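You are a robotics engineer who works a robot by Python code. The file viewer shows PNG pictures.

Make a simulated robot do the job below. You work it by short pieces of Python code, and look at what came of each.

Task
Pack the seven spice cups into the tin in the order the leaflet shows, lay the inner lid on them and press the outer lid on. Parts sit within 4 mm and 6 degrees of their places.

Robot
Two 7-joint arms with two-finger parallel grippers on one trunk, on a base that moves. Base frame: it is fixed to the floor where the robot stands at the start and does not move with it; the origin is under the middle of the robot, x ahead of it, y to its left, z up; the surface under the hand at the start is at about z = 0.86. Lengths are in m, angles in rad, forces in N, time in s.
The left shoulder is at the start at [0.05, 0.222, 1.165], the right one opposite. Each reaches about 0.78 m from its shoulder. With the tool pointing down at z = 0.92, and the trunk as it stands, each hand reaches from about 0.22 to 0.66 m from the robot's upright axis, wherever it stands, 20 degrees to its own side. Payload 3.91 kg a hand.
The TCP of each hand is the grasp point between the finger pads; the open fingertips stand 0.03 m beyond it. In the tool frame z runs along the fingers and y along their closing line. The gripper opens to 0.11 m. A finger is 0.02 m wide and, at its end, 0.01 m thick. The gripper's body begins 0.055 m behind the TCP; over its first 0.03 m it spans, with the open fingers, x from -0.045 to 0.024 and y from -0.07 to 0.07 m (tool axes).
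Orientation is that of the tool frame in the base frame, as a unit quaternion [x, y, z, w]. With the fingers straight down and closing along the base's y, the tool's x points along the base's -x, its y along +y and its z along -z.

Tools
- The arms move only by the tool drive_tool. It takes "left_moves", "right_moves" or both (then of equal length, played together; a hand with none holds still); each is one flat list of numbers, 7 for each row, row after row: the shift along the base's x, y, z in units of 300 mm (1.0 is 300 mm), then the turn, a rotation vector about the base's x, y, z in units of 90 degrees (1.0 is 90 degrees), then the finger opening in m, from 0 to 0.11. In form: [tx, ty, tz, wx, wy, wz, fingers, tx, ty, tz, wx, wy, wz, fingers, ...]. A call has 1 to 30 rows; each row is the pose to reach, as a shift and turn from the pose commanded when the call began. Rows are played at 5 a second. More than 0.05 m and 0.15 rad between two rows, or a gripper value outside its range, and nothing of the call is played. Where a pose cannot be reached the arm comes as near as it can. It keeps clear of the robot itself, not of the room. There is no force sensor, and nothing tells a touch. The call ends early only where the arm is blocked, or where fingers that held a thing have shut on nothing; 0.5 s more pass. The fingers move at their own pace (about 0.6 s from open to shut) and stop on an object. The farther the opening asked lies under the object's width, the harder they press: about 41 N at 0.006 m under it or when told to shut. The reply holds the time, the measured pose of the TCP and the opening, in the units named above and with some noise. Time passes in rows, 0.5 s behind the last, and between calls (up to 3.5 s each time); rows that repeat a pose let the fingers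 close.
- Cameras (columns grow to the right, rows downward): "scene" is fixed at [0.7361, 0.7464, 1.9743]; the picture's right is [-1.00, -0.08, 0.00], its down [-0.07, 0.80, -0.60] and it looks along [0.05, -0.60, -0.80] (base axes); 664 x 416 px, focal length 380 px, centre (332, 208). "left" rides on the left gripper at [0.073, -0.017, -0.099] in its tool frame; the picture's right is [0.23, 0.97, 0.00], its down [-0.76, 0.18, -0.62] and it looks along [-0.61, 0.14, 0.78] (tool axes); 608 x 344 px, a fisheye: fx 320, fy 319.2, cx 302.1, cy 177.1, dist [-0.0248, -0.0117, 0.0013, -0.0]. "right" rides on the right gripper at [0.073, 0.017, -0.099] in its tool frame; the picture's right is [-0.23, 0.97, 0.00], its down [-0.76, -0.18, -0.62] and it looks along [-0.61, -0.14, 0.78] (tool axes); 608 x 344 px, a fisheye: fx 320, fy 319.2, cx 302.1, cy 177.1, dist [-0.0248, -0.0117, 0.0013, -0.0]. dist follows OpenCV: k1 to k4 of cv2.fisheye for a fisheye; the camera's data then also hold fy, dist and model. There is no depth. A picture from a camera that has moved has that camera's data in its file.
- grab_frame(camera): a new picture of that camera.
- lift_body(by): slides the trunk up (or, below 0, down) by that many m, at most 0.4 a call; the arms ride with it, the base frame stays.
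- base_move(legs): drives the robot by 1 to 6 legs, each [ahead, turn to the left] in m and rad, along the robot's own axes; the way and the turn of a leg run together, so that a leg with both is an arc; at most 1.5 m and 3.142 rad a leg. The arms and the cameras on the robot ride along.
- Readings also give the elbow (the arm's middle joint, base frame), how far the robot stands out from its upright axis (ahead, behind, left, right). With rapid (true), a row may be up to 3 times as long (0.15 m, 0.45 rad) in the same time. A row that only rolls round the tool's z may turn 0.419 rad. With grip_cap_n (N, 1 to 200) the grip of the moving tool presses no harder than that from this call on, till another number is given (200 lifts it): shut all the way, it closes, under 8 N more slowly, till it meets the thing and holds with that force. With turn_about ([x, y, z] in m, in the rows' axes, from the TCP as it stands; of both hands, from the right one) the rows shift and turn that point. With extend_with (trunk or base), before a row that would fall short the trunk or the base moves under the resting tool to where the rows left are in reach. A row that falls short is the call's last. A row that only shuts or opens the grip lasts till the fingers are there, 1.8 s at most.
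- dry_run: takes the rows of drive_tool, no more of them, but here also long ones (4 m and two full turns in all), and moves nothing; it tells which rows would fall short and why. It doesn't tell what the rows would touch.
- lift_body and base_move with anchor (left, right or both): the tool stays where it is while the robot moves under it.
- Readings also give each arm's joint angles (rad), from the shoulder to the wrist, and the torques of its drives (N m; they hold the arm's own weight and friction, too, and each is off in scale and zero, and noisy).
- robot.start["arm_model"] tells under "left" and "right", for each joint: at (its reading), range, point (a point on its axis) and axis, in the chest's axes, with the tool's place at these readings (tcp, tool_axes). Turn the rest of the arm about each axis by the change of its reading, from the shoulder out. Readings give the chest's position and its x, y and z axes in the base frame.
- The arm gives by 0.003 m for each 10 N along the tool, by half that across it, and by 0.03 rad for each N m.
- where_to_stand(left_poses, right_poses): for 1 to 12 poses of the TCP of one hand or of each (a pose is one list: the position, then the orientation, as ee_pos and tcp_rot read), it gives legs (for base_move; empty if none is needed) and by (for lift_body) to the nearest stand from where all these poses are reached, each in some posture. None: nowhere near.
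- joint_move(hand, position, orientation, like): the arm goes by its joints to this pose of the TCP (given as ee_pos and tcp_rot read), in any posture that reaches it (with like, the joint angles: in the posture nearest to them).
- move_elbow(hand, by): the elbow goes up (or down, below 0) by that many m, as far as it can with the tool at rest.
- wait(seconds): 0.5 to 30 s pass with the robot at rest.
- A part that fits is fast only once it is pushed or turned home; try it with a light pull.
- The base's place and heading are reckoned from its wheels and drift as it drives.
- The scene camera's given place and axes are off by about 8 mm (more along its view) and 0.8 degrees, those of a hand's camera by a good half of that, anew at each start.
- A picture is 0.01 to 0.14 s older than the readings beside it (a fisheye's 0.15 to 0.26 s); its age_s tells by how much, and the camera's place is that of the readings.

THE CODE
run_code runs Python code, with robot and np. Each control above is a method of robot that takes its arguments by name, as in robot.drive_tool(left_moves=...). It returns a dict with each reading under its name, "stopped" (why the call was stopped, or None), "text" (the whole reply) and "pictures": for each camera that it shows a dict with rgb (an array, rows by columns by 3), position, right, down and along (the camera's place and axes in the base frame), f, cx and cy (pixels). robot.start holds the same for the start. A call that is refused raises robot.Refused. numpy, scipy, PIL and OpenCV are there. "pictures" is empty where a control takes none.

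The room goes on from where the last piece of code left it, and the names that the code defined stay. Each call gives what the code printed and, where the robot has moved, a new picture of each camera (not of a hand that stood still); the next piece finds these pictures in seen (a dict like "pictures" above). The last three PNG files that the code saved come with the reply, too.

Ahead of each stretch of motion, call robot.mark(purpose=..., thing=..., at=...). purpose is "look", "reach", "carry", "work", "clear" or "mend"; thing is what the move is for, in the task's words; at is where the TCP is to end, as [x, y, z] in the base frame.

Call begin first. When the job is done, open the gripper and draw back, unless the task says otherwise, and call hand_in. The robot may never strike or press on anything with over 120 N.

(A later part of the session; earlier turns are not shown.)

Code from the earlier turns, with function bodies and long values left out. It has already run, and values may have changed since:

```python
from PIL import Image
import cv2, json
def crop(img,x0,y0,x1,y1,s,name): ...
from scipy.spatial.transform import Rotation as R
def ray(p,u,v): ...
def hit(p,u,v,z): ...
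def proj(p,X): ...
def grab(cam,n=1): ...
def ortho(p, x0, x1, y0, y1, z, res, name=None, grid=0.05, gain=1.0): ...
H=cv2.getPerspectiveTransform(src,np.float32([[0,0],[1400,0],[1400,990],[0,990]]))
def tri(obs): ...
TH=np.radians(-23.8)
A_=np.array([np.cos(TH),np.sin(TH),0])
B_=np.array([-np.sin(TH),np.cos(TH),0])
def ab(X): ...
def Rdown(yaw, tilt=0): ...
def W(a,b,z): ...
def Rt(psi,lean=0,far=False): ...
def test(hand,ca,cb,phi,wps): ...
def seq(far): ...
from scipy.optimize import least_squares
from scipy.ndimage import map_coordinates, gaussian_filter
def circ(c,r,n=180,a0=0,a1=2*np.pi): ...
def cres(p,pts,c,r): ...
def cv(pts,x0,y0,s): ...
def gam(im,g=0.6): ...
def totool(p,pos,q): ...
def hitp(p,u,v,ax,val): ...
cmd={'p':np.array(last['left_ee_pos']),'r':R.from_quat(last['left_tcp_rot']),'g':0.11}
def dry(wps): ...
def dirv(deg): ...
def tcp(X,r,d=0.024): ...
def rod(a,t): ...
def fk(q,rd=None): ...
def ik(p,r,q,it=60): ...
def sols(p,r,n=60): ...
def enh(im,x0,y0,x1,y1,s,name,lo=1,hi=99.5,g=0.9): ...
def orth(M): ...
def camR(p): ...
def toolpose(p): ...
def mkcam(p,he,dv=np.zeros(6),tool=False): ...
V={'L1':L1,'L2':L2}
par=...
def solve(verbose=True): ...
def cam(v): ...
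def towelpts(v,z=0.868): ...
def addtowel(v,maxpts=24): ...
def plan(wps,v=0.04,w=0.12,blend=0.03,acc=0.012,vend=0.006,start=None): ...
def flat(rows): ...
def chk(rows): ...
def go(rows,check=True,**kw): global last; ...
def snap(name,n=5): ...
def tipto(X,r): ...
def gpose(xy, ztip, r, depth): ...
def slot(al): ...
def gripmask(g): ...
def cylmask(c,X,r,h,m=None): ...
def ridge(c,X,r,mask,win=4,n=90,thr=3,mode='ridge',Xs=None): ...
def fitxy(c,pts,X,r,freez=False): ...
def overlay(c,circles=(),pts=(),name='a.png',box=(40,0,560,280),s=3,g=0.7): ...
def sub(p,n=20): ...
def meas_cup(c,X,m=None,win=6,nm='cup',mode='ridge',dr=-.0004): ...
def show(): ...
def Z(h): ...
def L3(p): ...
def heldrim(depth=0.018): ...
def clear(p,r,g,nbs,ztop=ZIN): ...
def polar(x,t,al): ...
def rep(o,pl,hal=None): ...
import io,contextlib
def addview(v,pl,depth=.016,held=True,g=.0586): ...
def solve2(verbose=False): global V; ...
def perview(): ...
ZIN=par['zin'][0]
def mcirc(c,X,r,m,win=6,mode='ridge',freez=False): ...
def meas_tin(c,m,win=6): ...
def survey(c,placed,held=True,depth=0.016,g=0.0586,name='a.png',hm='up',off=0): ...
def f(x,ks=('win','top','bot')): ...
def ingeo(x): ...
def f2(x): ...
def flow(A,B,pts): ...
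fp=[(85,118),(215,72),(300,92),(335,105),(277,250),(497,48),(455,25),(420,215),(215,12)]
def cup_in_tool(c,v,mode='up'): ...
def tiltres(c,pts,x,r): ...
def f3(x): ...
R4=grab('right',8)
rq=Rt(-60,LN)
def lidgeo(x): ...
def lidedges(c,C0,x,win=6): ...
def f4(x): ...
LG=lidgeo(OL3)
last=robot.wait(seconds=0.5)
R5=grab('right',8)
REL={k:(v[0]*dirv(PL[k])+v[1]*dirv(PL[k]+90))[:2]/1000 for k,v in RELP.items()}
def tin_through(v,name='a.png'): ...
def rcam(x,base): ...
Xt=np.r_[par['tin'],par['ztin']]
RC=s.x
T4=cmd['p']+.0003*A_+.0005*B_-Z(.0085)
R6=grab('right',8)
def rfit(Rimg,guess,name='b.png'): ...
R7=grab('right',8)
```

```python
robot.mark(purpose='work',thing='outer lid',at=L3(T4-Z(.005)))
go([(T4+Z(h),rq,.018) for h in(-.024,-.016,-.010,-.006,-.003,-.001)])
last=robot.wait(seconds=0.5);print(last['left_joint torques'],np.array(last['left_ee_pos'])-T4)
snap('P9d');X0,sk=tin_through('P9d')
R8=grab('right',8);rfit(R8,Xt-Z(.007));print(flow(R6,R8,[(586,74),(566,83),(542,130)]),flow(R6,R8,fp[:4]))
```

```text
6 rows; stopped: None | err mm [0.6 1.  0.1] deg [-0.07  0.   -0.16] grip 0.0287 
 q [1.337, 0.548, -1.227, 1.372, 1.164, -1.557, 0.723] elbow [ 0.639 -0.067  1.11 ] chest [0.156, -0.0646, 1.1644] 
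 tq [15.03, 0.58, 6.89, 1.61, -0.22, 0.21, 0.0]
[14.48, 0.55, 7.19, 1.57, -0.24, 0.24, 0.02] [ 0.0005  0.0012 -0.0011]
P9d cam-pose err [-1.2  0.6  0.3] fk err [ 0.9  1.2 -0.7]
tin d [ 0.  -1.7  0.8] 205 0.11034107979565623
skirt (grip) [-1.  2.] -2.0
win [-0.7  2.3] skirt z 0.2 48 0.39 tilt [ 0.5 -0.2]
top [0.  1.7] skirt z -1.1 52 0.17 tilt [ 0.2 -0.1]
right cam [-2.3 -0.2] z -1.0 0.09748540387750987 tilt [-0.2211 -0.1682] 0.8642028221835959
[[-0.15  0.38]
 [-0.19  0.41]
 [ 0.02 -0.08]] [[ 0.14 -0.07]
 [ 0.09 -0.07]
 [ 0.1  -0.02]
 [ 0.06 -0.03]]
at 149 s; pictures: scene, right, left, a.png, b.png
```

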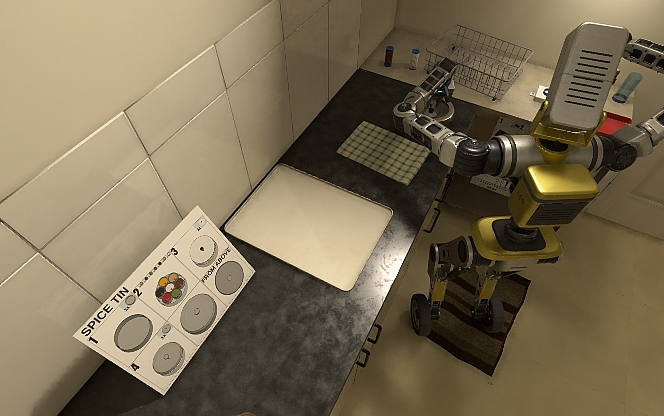

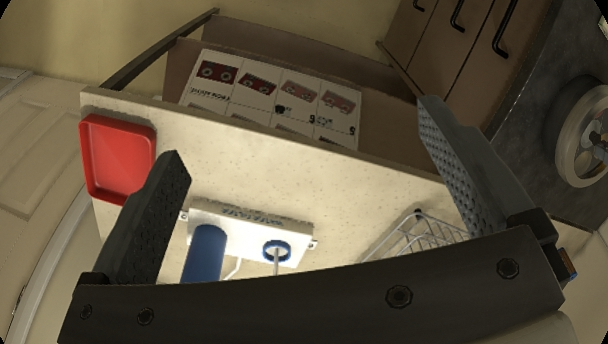

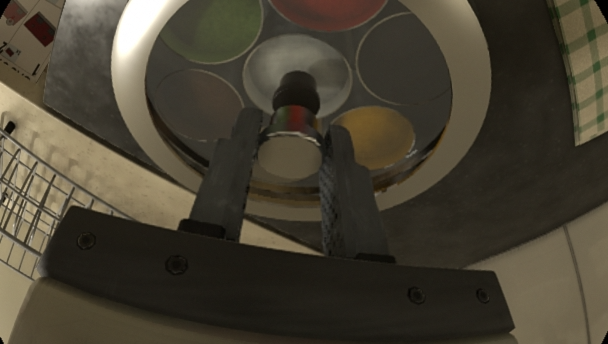

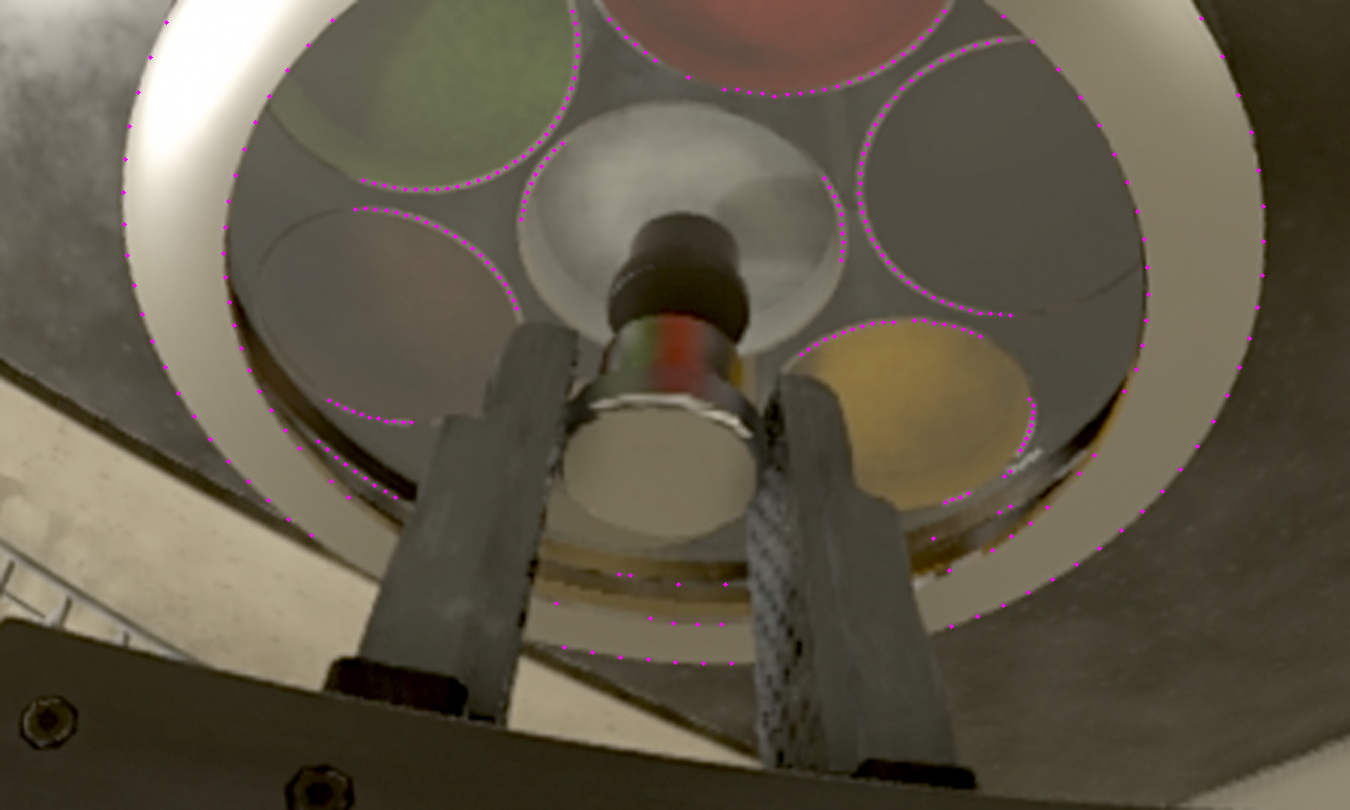

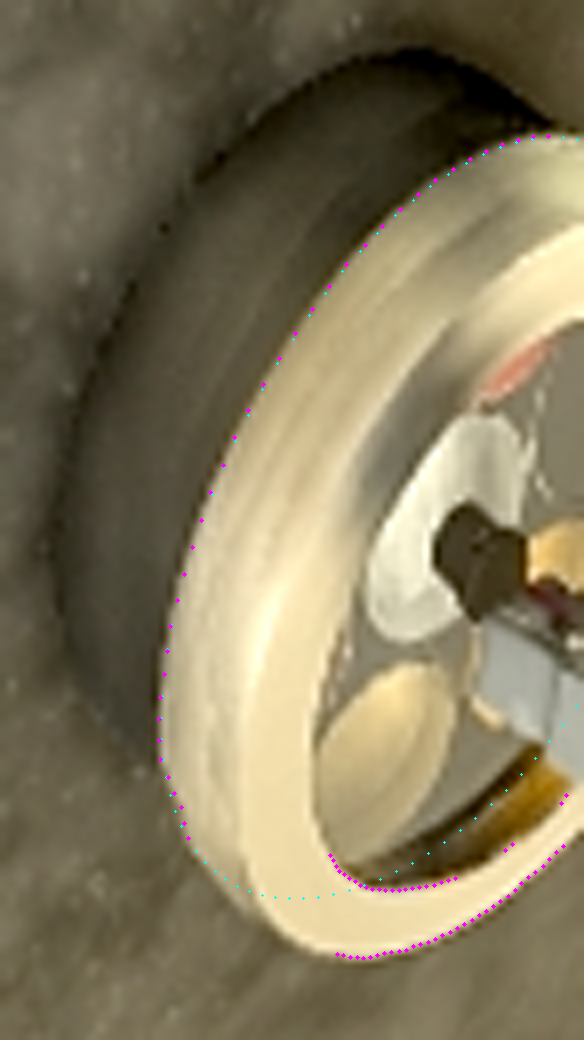

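```python
ims=[]
for v in('C9','P9','P9b','P9c','P9d'):
    with contextlib.redirect_stdout(io.StringIO()): X0,sk=tin_through(v,'/tmp/x.jpg')
    c=cam(v);box=(150,140,450,215);im_=enh(c['rgb'],*box,5,None,g=.6).copy()
    for Xc,col in((circ(X0,.0949,60),(0,255,255)),(circ(sk,.0968,60),(255,0,255))):
        for u in (proj(c,Xc)+.5-box[:2])*5: cv2.circle(im_,(int(u[0]),int(u[1])),2,col,-1)
    ims.append(im_)
Image.fromarray(np.concatenate(ims[:3])).save('a.png');Image.fromarray(np.concatenate(ims[3:])).save('b.png')
Sx=grab('scene',16);im=cv2.warpPerspective(Sx['rgb'].astype(np.float32),H,(1400,990),flags=cv2.INTER_CUBIC);enh(im,60,530,940,990,2,'c.png');
```

```text
at 149 s; pictures: a.png, b.png, c.png
```

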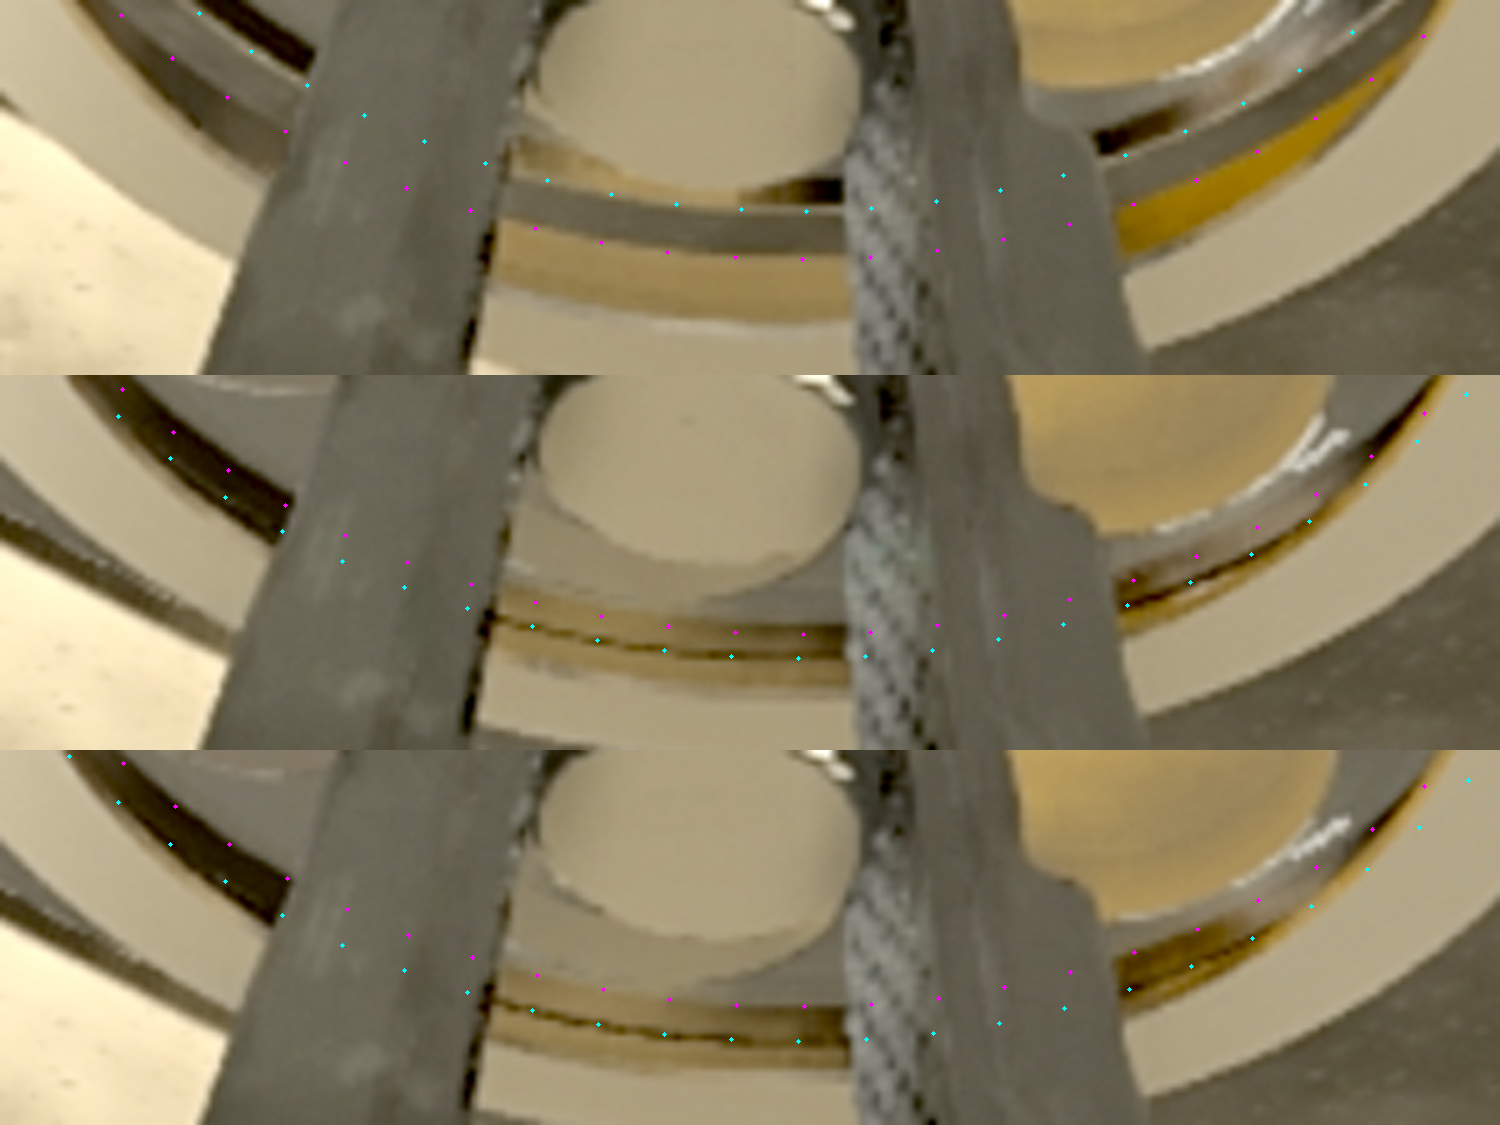

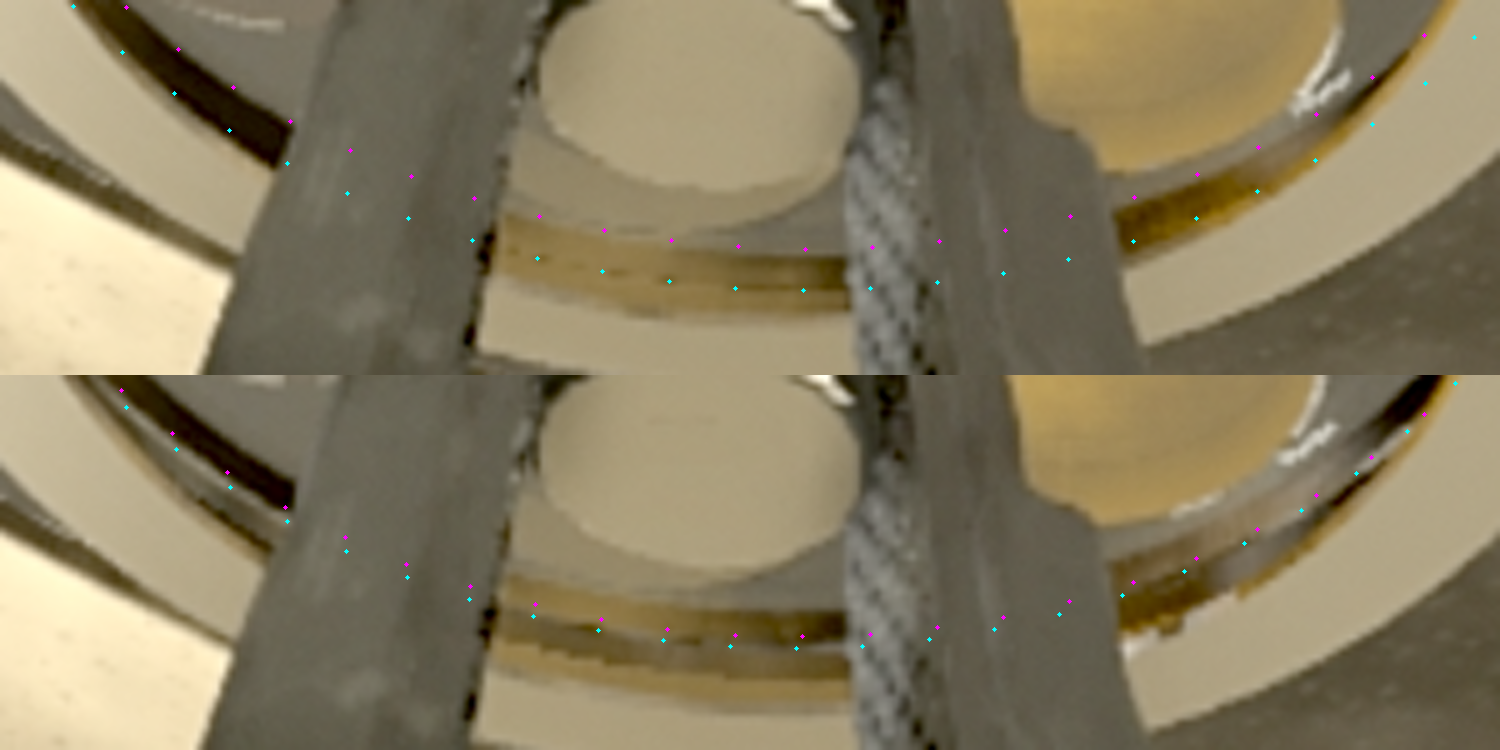

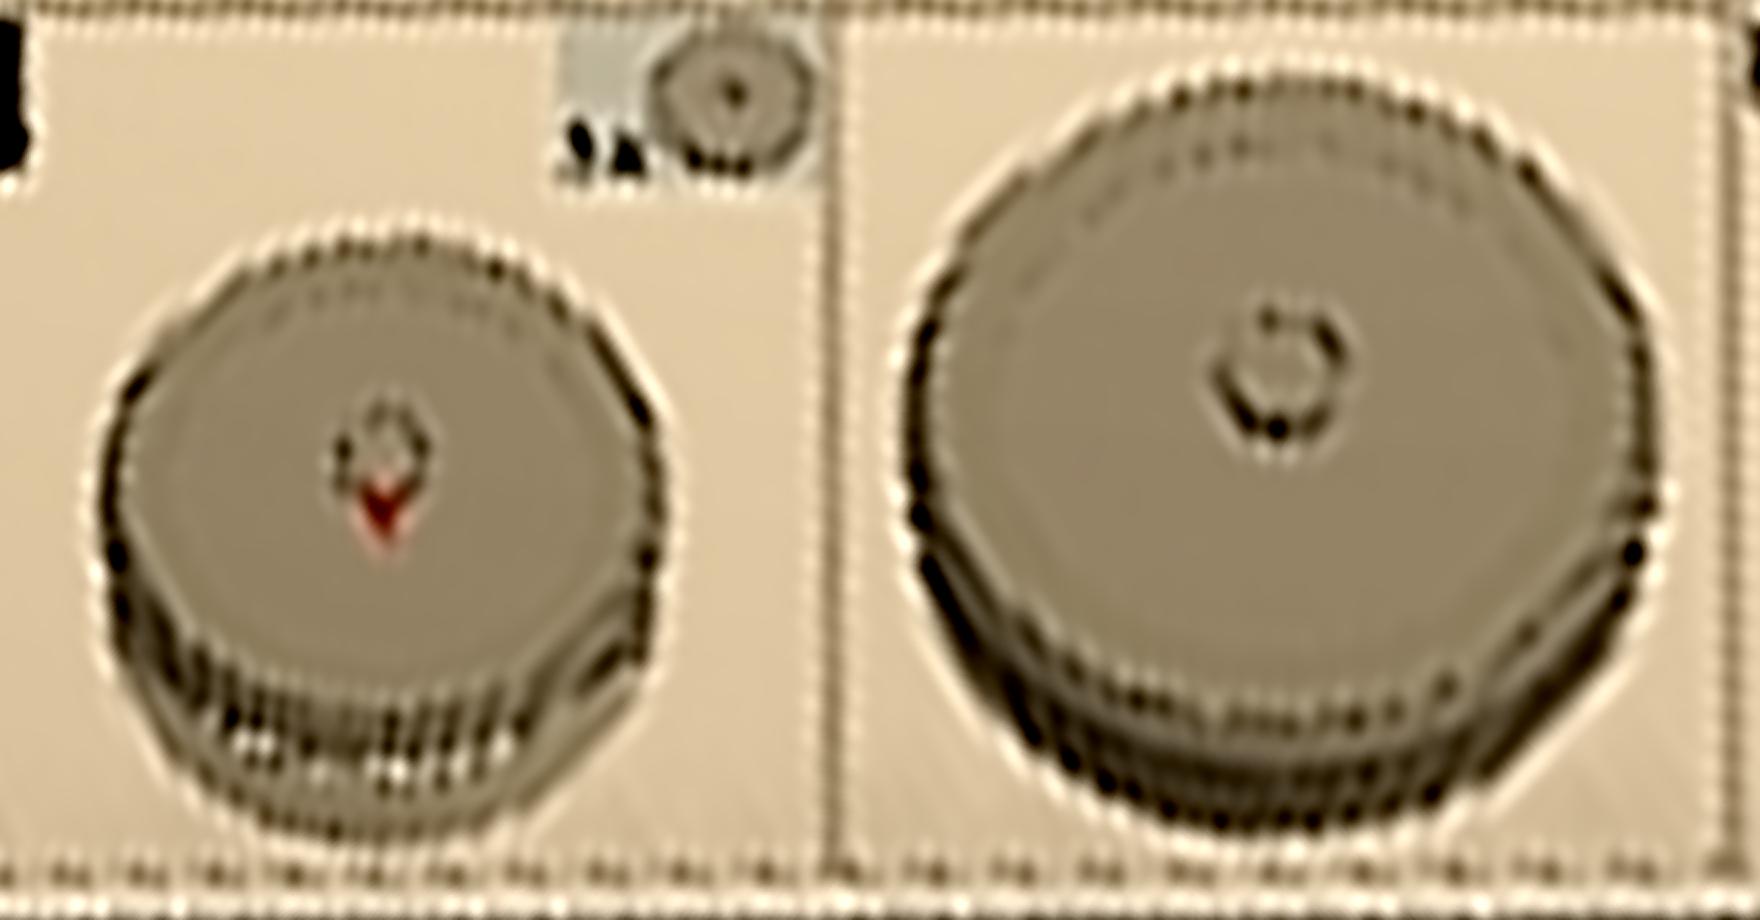

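```python
cr4=rcam(RC,R4)
def arcpts(cr,X,r_,a0,a1,mode,n=40,pw=1.0,w=2.0):
    gray=gaussian_filter(np.asarray(cr['rgb'],float)[...,1]**pw,0.3)
    Xs=circ(X,r_,n,TH+np.radians(a0),TH+np.radians(a1));uv=proj(cr,Xs);t=np.gradient(uv,axis=0);nn=np.stack([t[:,1],-t[:,0]],1);nn/=np.linalg.norm(nn,axis=1,keepdims=True)
    if np.mean(np.sum(nn*(uv-proj(cr,X)),1))<0:nn=-nn
    s=np.arange(-w,w+.01,.05);out=[]
    for p,d in zip(uv,nn):
        if p[0]>605: continue
        f=lambda o:map_coordinates(gray,[p[1]+(s+o)*d[1],p[0]+(s+o)*d[0]],order=3,prefilter=False,mode='nearest')
        sc=(f(-.7)-f(.7))*mode if mode else f(0)-(f(-1.2)+f(1.2))/2;i=sc.argmax()
        if 0<i<len(s)-1: out.append(p+s[i]*d)
    return np.array(out)
rimA=arcpts(cr4,Xt,.0949,60,360,0,90)
print('visible range',[a for a in range(60,360,10) if proj(cr4,Xt+.0949*dirv(a))[0]<605])
cupsA={k:arcpts(cr4,np.r_[par['tin']+REL[k],ZIN],.0295,0,360,1,40) for k in('white','brown','tan','green','red')}
def fr(x):
    q=rcam(x,R4);return np.r_[cres(q,rimA,Xt,.0949)/.3,np.concatenate([cres(q,p,np.r_[par['tin']+REL[k],ZIN],x[6])/.5 for k,p in cupsA.items()]),x[:6]/np.r_[[.005]*3,[.01]*3]]
s=least_squares(fr,np.r_[RC[:6],.0295],x_scale=.001,loss='cauchy');print(s.x,np.median(np.abs(s.fun)));RC2=s.x[:6]
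overlay(cr4,[],[rimA]+list(cupsA.values()),box=(535,68,608,198),s=8,g=.8)
for nm,Ri,zz in(('C9',R5,.0085),('P9',R6,-.005),('P9d',R8,-.0015)):
  for pw in(1,2.2):
    cr=rcam(RC2,Ri);g0=Xt+Z(zz);hh=Z(LG['top'][0]-LG['bot'][0]);hw=Z(LG['win'][0]-LG['bot'][0])
    a=arcpts(cr,g0,.0978,100,258,1,pw=pw);b=arcpts(cr,g0+hh,LG['top'][1],272,350,1,pw=pw);w=arcpts(cr,g0+hw,LG['win'][1],265,345,-1,pw=pw);w2=arcpts(cr,g0+hw,LG['win'][1],100,150,-1,12,pw=pw)
    def f(x):
        n=R.from_rotvec([x[4],x[5],0]);k=x[6];e=x[7]
        return np.r_[(tiltres(cr,a,np.r_[x[:3],x[4:6]],x[3]*k)-e)/.2,(tiltres(cr,b,np.r_[x[:3]+n.apply(hh),x[4:6]],LG['top'][1]*k)-e)/.25,(tiltres(cr,np.r_[w,w2],np.r_[x[:3]+n.apply(hw),x[4:6]],LG['win'][1]*k)+e)/.4,(x[3]-.0978)/.001,((x[:3]-Xt)@A_)/.0005,(x[4:6]@B_[:2])/.005,e/.3]
    s=least_squares(f,np.r_[g0,.0978,0,0,1,0],x_scale=[.001]*4+[.01]*3+[1],loss='soft_l1');print(nm,pw,polar(s.x,Xt,0),'z',round((s.x[2]-Xt[2])*1000,1),'R',round(s.x[3]*s.x[6],4),'k',round(s.x[6],4),'e',round(s.x[7],2),'tilt',np.degrees(s.x[4:6]),round(np.std(s.fun),2),'knob flow',flow(R4,Ri,[(592,136),(583,140)]).ravel())
```

```text
visible range [120, 130, 140, 150, 160, 170, 180, 190, 200, 210, 220, 230, 240, 250, 260, 270, 280, 290, 300, 310, 320, 330, 340, 350]
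[-0.0017 -0.0004 -0.0094  0.0006 -0.0063 -0.008   0.0299] 0.48941157691140263
C9 1 [-0.  -0.8] z 7.2 R 0.1 k 1.0249 e -0.16 tilt [-0.0935 -0.5211] 0.59 knob flow [ 0.02 -0.67  0.47 -0.17]
C9 2.2 [-0.  -0.8] z 7.1 R 0.1 k 1.0266 e -0.24 tilt [-0.0433 -0.524 ] 0.66 knob flow [ 0.02 -0.67  0.47 -0.17]
P9 1 [-0.1  0.9] z -4.6 R 0.0993 k 1.0249 e -0.06 tilt [ 1.1187 -0.4495] 0.85 knob flow [0.7  0.5  0.46 0.53]
P9 2.2 [-0.1  0.9] z -4.4 R 0.0993 k 1.0247 e -0.15 tilt [ 1.1995 -0.5621] 0.8 knob flow [0.7  0.5  0.46 0.53]
P9d 1 [-0.   1.2] z -2.0 R 0.0994 k 1.0199 e -0.04 tilt [ 0.1398 -0.6971] 0.75 knob flow [0.78 0.67 0.67 0.85]
P9d 2.2 [-0.   1.1] z -1.9 R 0.0994 k 1.0185 e -0.14 tilt [ 0.1326 -0.7626] 0.75 knob flow [0.78 0.67 0.67 0.85]
at 149 s; pictures: a.png
```

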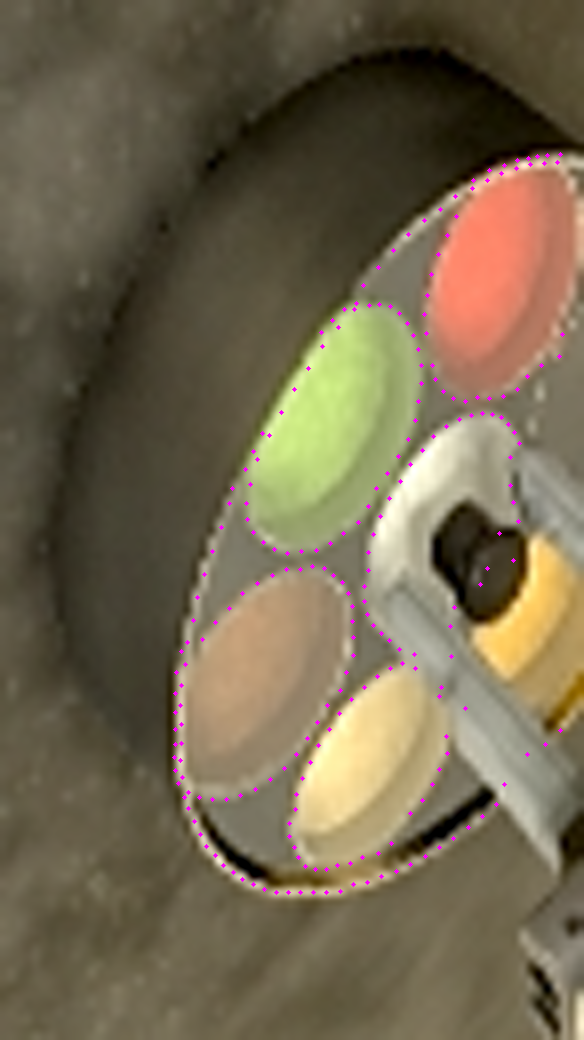

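```python
T5=T4-.0010*B_
robot.mark(purpose='work',thing='outer lid',at=L3(T5-Z(.008)))
go([(T4+Z(.006),rq,.018),(T5+Z(.013),rq,.018),(T5+Z(.016),rq,.018)]+[(T5+Z(h),rq,.018) for h in(.012,.006,.001,-.003,-.006,-.009)])
snap('P9e');X0,sk=tin_through('P9e')
```

```text
9 rows; stopped: None | err mm [0.  1.  3.4] deg [-0.41  0.14 -0.26] grip 0.0287 
 q [1.323, 0.545, -1.222, 1.368, 1.154, -1.546, 0.721] elbow [ 0.64  -0.066  1.108] chest [0.1557, -0.0636, 1.165] 
 tq [12.12, 1.28, 5.89, 1.45, -0.19, 0.38, -0.07]
P9e cam-pose err [-0.   2.2  3. ] fk err [0.6 1.3 3.7]
tin d [ 1.2 -0.1 -0.4] 193 0.11882786807530978
skirt (grip) [-0.9  0.6] -6.1
win [-0.9  1.2] skirt z -4.1 49 0.51 tilt [0.9 0.1]
top [-0.6  1.1] skirt z -5.5 54 0.43 tilt [0.8 0.1]
at 151 s; pictures: scene, left, a.png
```

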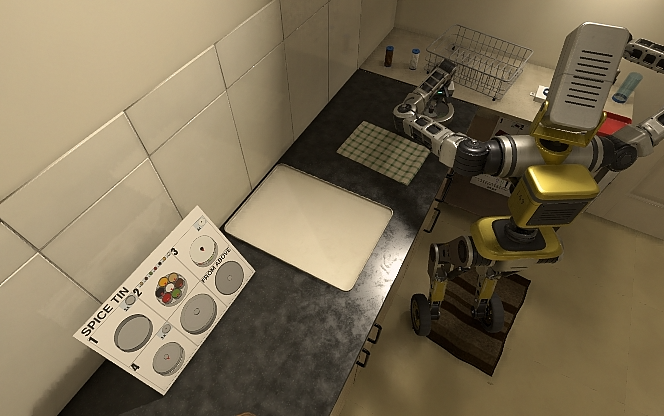

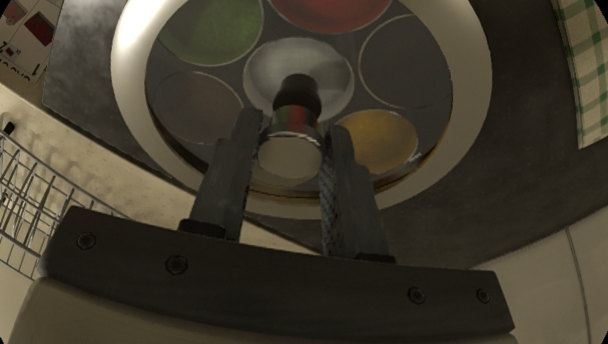

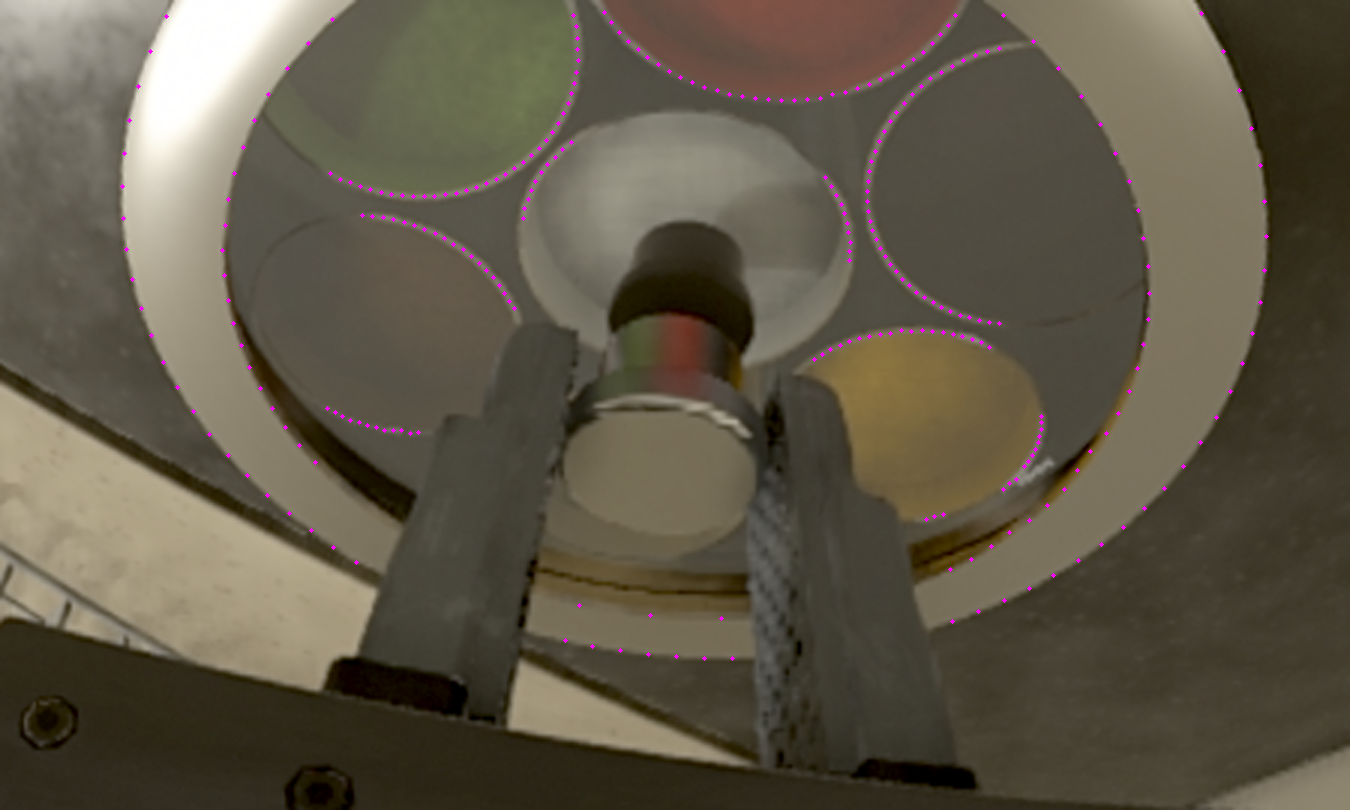

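```python
go([(T5+Z(h),rq,.018) for h in(-.015,-.022,-.029,-.035,-.040,-.043)])
snap('P9f');X0,sk=tin_through('P9f')
print(last['chest axes'],last['robot x, y, heading'])
```

```text
6 rows; stopped: None | err mm [-1.   0.4 34. ] deg [-2.03 -0.09 -0.08] grip 0.0287 
 q [1.319, 0.552, -1.246, 1.372, 1.141, -1.506, 0.73] elbow [ 0.635 -0.068  1.109] chest [0.1537, -0.0592, 1.1644] 
 tq [-9.79, -1.96, -8.86, -3.56, 1.23, 0.67, 0.03]
P9f cam-pose err [ 0.2  1.8 34. ] fk err [ 0.3  1.6 33.2]
tin d [ 1.7 -1.8 -0.1] 196 0.10265741144921132
skirt (grip) [-0.7  0.2] -9.2
win [-1.4  1.9] skirt z -5.6 47 0.25 tilt [0.3 0.1]
top [-0.9  1.2] skirt z -6.9 53 0.13 tilt [0.1 0.1]
[[0.1399, -0.9901, 0.0064], [0.9902, 0.1399, 0.0009], [-0.0018, 0.0062, 1.0]] [0.1551, -0.064, -1.435]
at 153 s; pictures: scene, right, a.png
```

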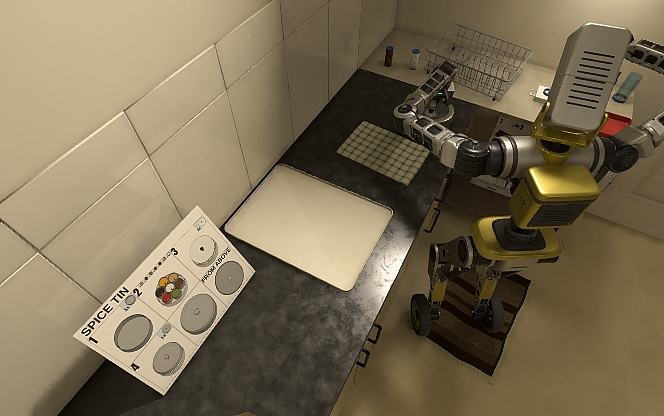

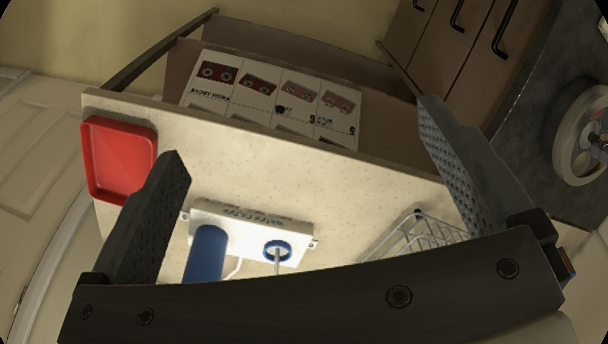

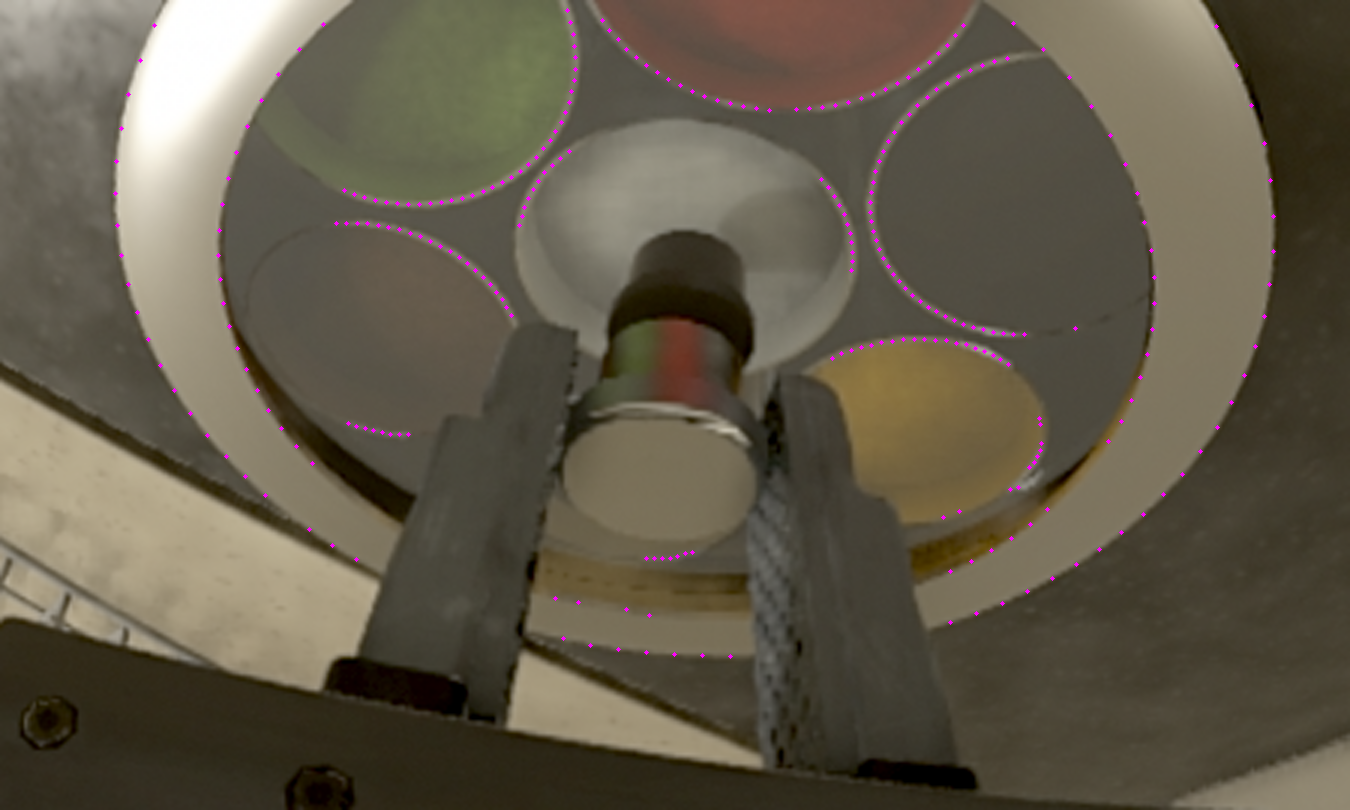

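```python
go([(T5+Z(h),rq,.018) for h in(-.037,-.030,-.023,-.017,-.013)])
snap('P9g');X0,sk=tin_through('P9g')
```

```text
5 rows; stopped: None | err mm [-0.7  0.4  4.6] deg [-0.49  0.09  0.07] grip 0.0287 
 q [1.328, 0.548, -1.241, 1.37, 1.159, -1.532, 0.726] elbow [ 0.634 -0.065  1.106] chest [0.1549, -0.0638, 1.1638] 
 tq [12.47, 0.19, 5.47, 0.35, -0.24, 0.41, -0.08]
P9g cam-pose err [0.5 1.1 3.9] fk err [-0.6  1.   3.9]
tin d [ 2.  -1.8 -0.4] 191 0.1296906700522739
skirt (grip) [-1.3  1. ] -9.1
win [-1.5  1.8] skirt z -5.6 53 0.4 tilt [0.6 0.1]
top [-1.   1.4] skirt z -6.9 54 0.26 tilt [0.5 0.1]
at 154 s; pictures: scene, right, a.png
```

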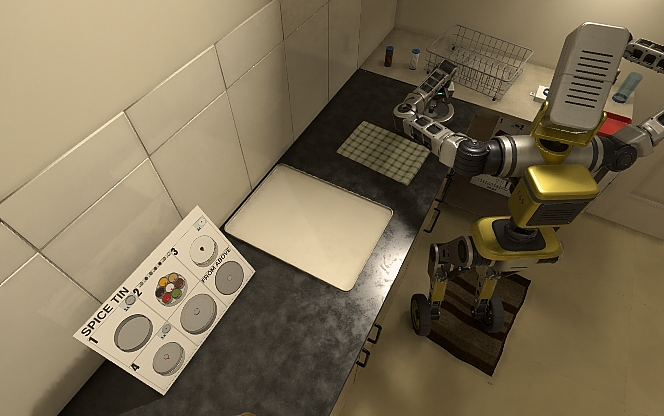

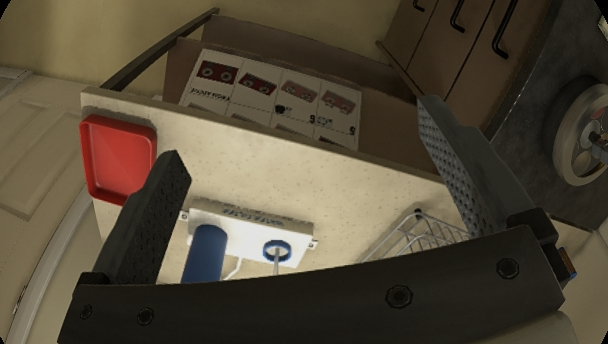

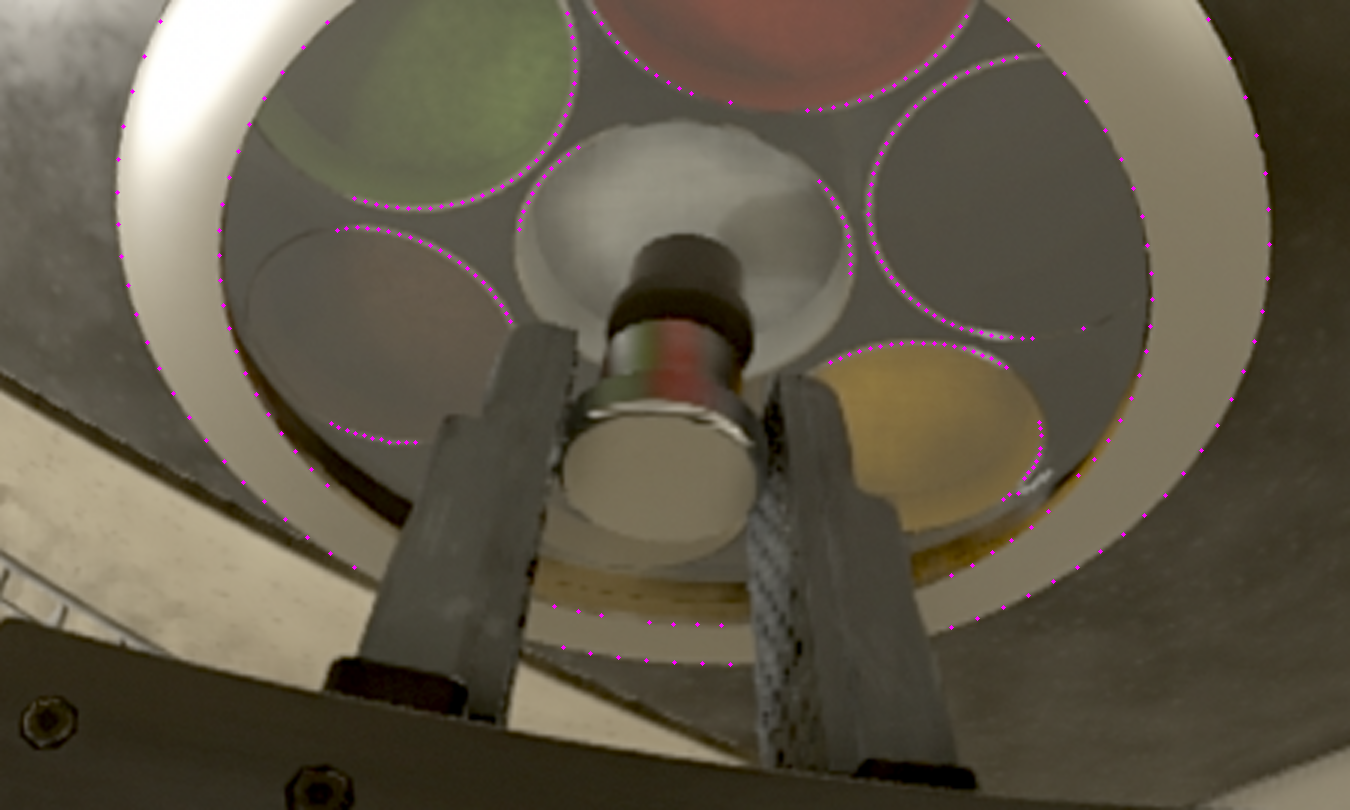

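```python
go([(T5+Z(h),rq,.018) for h in(-.011,-.009,-.0068)],grip_cap_n=14)
last=robot.wait(seconds=0.5);print(last['left_joint torques'],np.array(last['left_ee_pos'])-cmd['p'])
snap('P9h');X0,sk=tin_through('P9h')
```

```text
3 rows; stopped: None | err mm [-0.7  0.2 -1.5] deg [ 0.24  0.18 -0.18] grip 0.0291 
 q [1.33, 0.543, -1.239, 1.36, 1.166, -1.543, 0.721] elbow [ 0.639 -0.069  1.107] chest [0.1554, -0.065, 1.1653] 
 tq [16.86, 1.0, 8.31, 0.69, -0.68, 0.38, -0.05]
[16.51, 1.0, 8.14, 0.9, -0.79, 0.46, 0.01] [-0.0007  0.0002 -0.0015]
P9h cam-pose err [ 0.4  0.3 -1.2] fk err [-0.8  0.7 -1.2]
tin d [ 1.7 -2.4  0.7] 197 0.10077249279363491
skirt (grip) [-1.6  1.6] -9.2
win [-1.4  1.8] skirt z -5.5 50 0.29 tilt [0.3 0.2]
top [-0.9  1.2] skirt z -6.9 54 0.21 tilt [0.2 0.2]
at 155 s; pictures: scene, a.png
```

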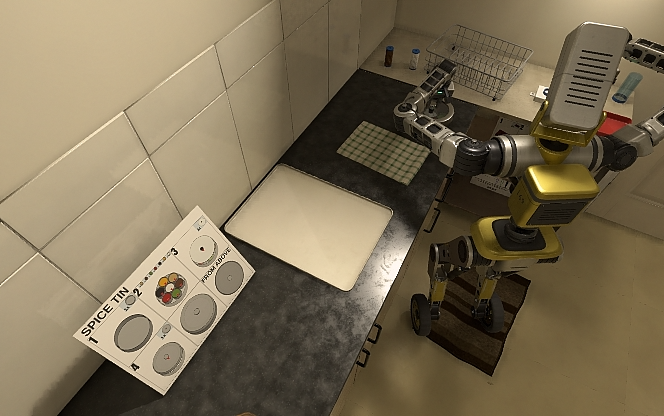

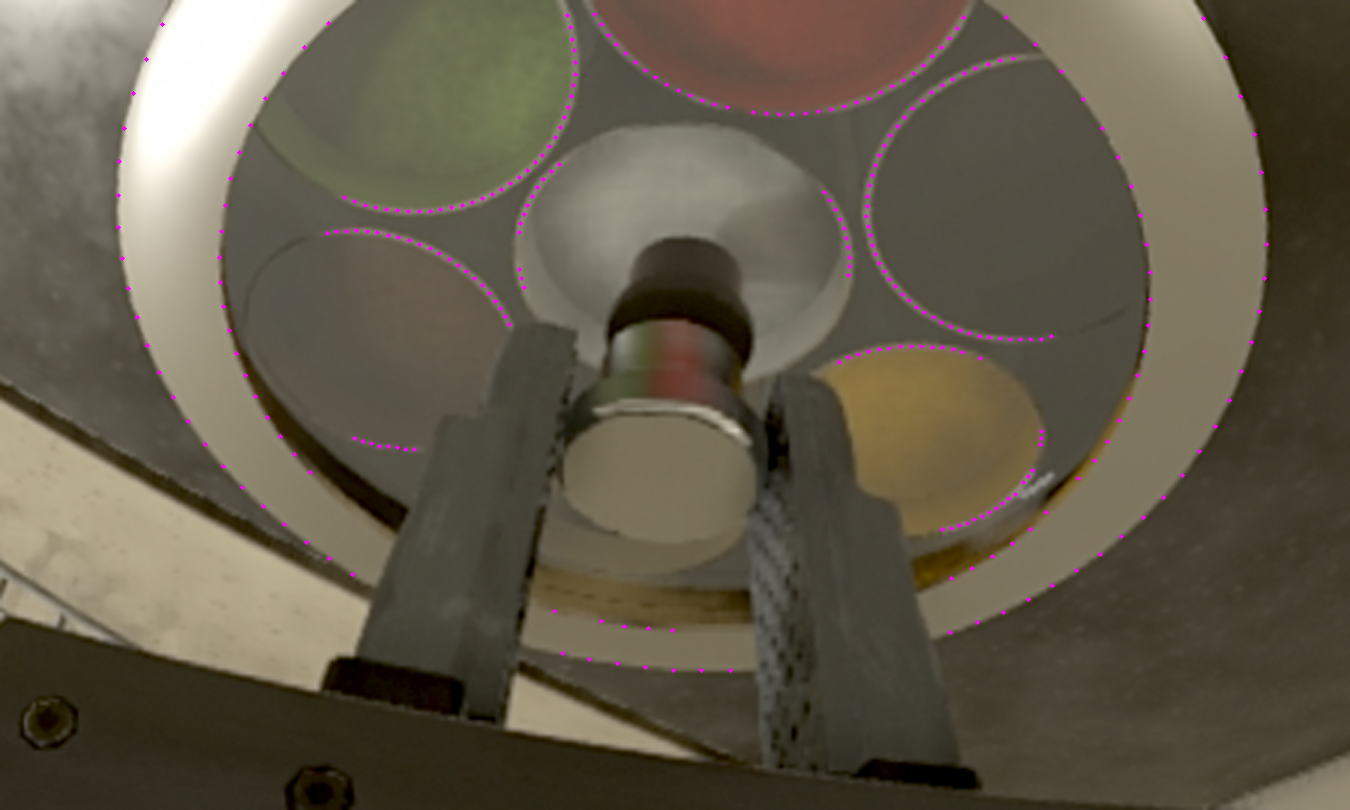

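```python
pn=T5-Z(.009)
end=pn+Z(.13)+.06*dirv(100)
robot.mark(purpose='clear',thing='outer lid',at=L3(end))
go([(pn,rq,.018),(pn,rq,.05)])
go(plan([(pn+Z(.05),rq,.06),(end,Rt(-60,0),.09)],blend=.02,vend=.001))
last=robot.wait(seconds=1.0)
snap('END',8);c=cam('END')
enh(c['rgb'],130,0,450,230,4,'a.png',g=.7)
RE=grab('right',8);enh(RE['rgb'],530,60,608,200,8,'b.png',g=.7)
SE=grab('scene',6);enh(SE['rgb'],200,20,560,310,3,'c.png',g=.8);
```

```text
2 rows; stopped: None | err mm [-0.2 -1.3  1. ] deg [-0.24  0.17 -0.02] grip 0.0502 
 q [1.328, 0.543, -1.239, 1.361, 1.161, -1.536, 0.721] elbow [ 0.639 -0.069  1.107] chest [0.1554, -0.0649, 1.1655] 
 tq [13.93, 1.35, 6.37, 1.85, -0.2, 0.18, 0.04]
8 rows; stopped: None | err mm [ 0.9 -0.3  0.3] deg [-0.24 -0.09 -0.2 ] grip 0.0888 
 q [1.669, 0.592, -1.323, 1.342, 1.581, -1.88, 0.728] elbow [ 0.648 -0.06   1.192] chest [0.156, -0.0657, 1.1623] 
 tq [14.08, -0.23, 6.56, -0.35, 0.0, -0.1, 0.0]
END cam-pose err [ 0.1 -0.1  0.4] fk err [ 1.4 -1.5 -1.4]
at 159 s; pictures: scene, left, a.png, b.png, c.png
```

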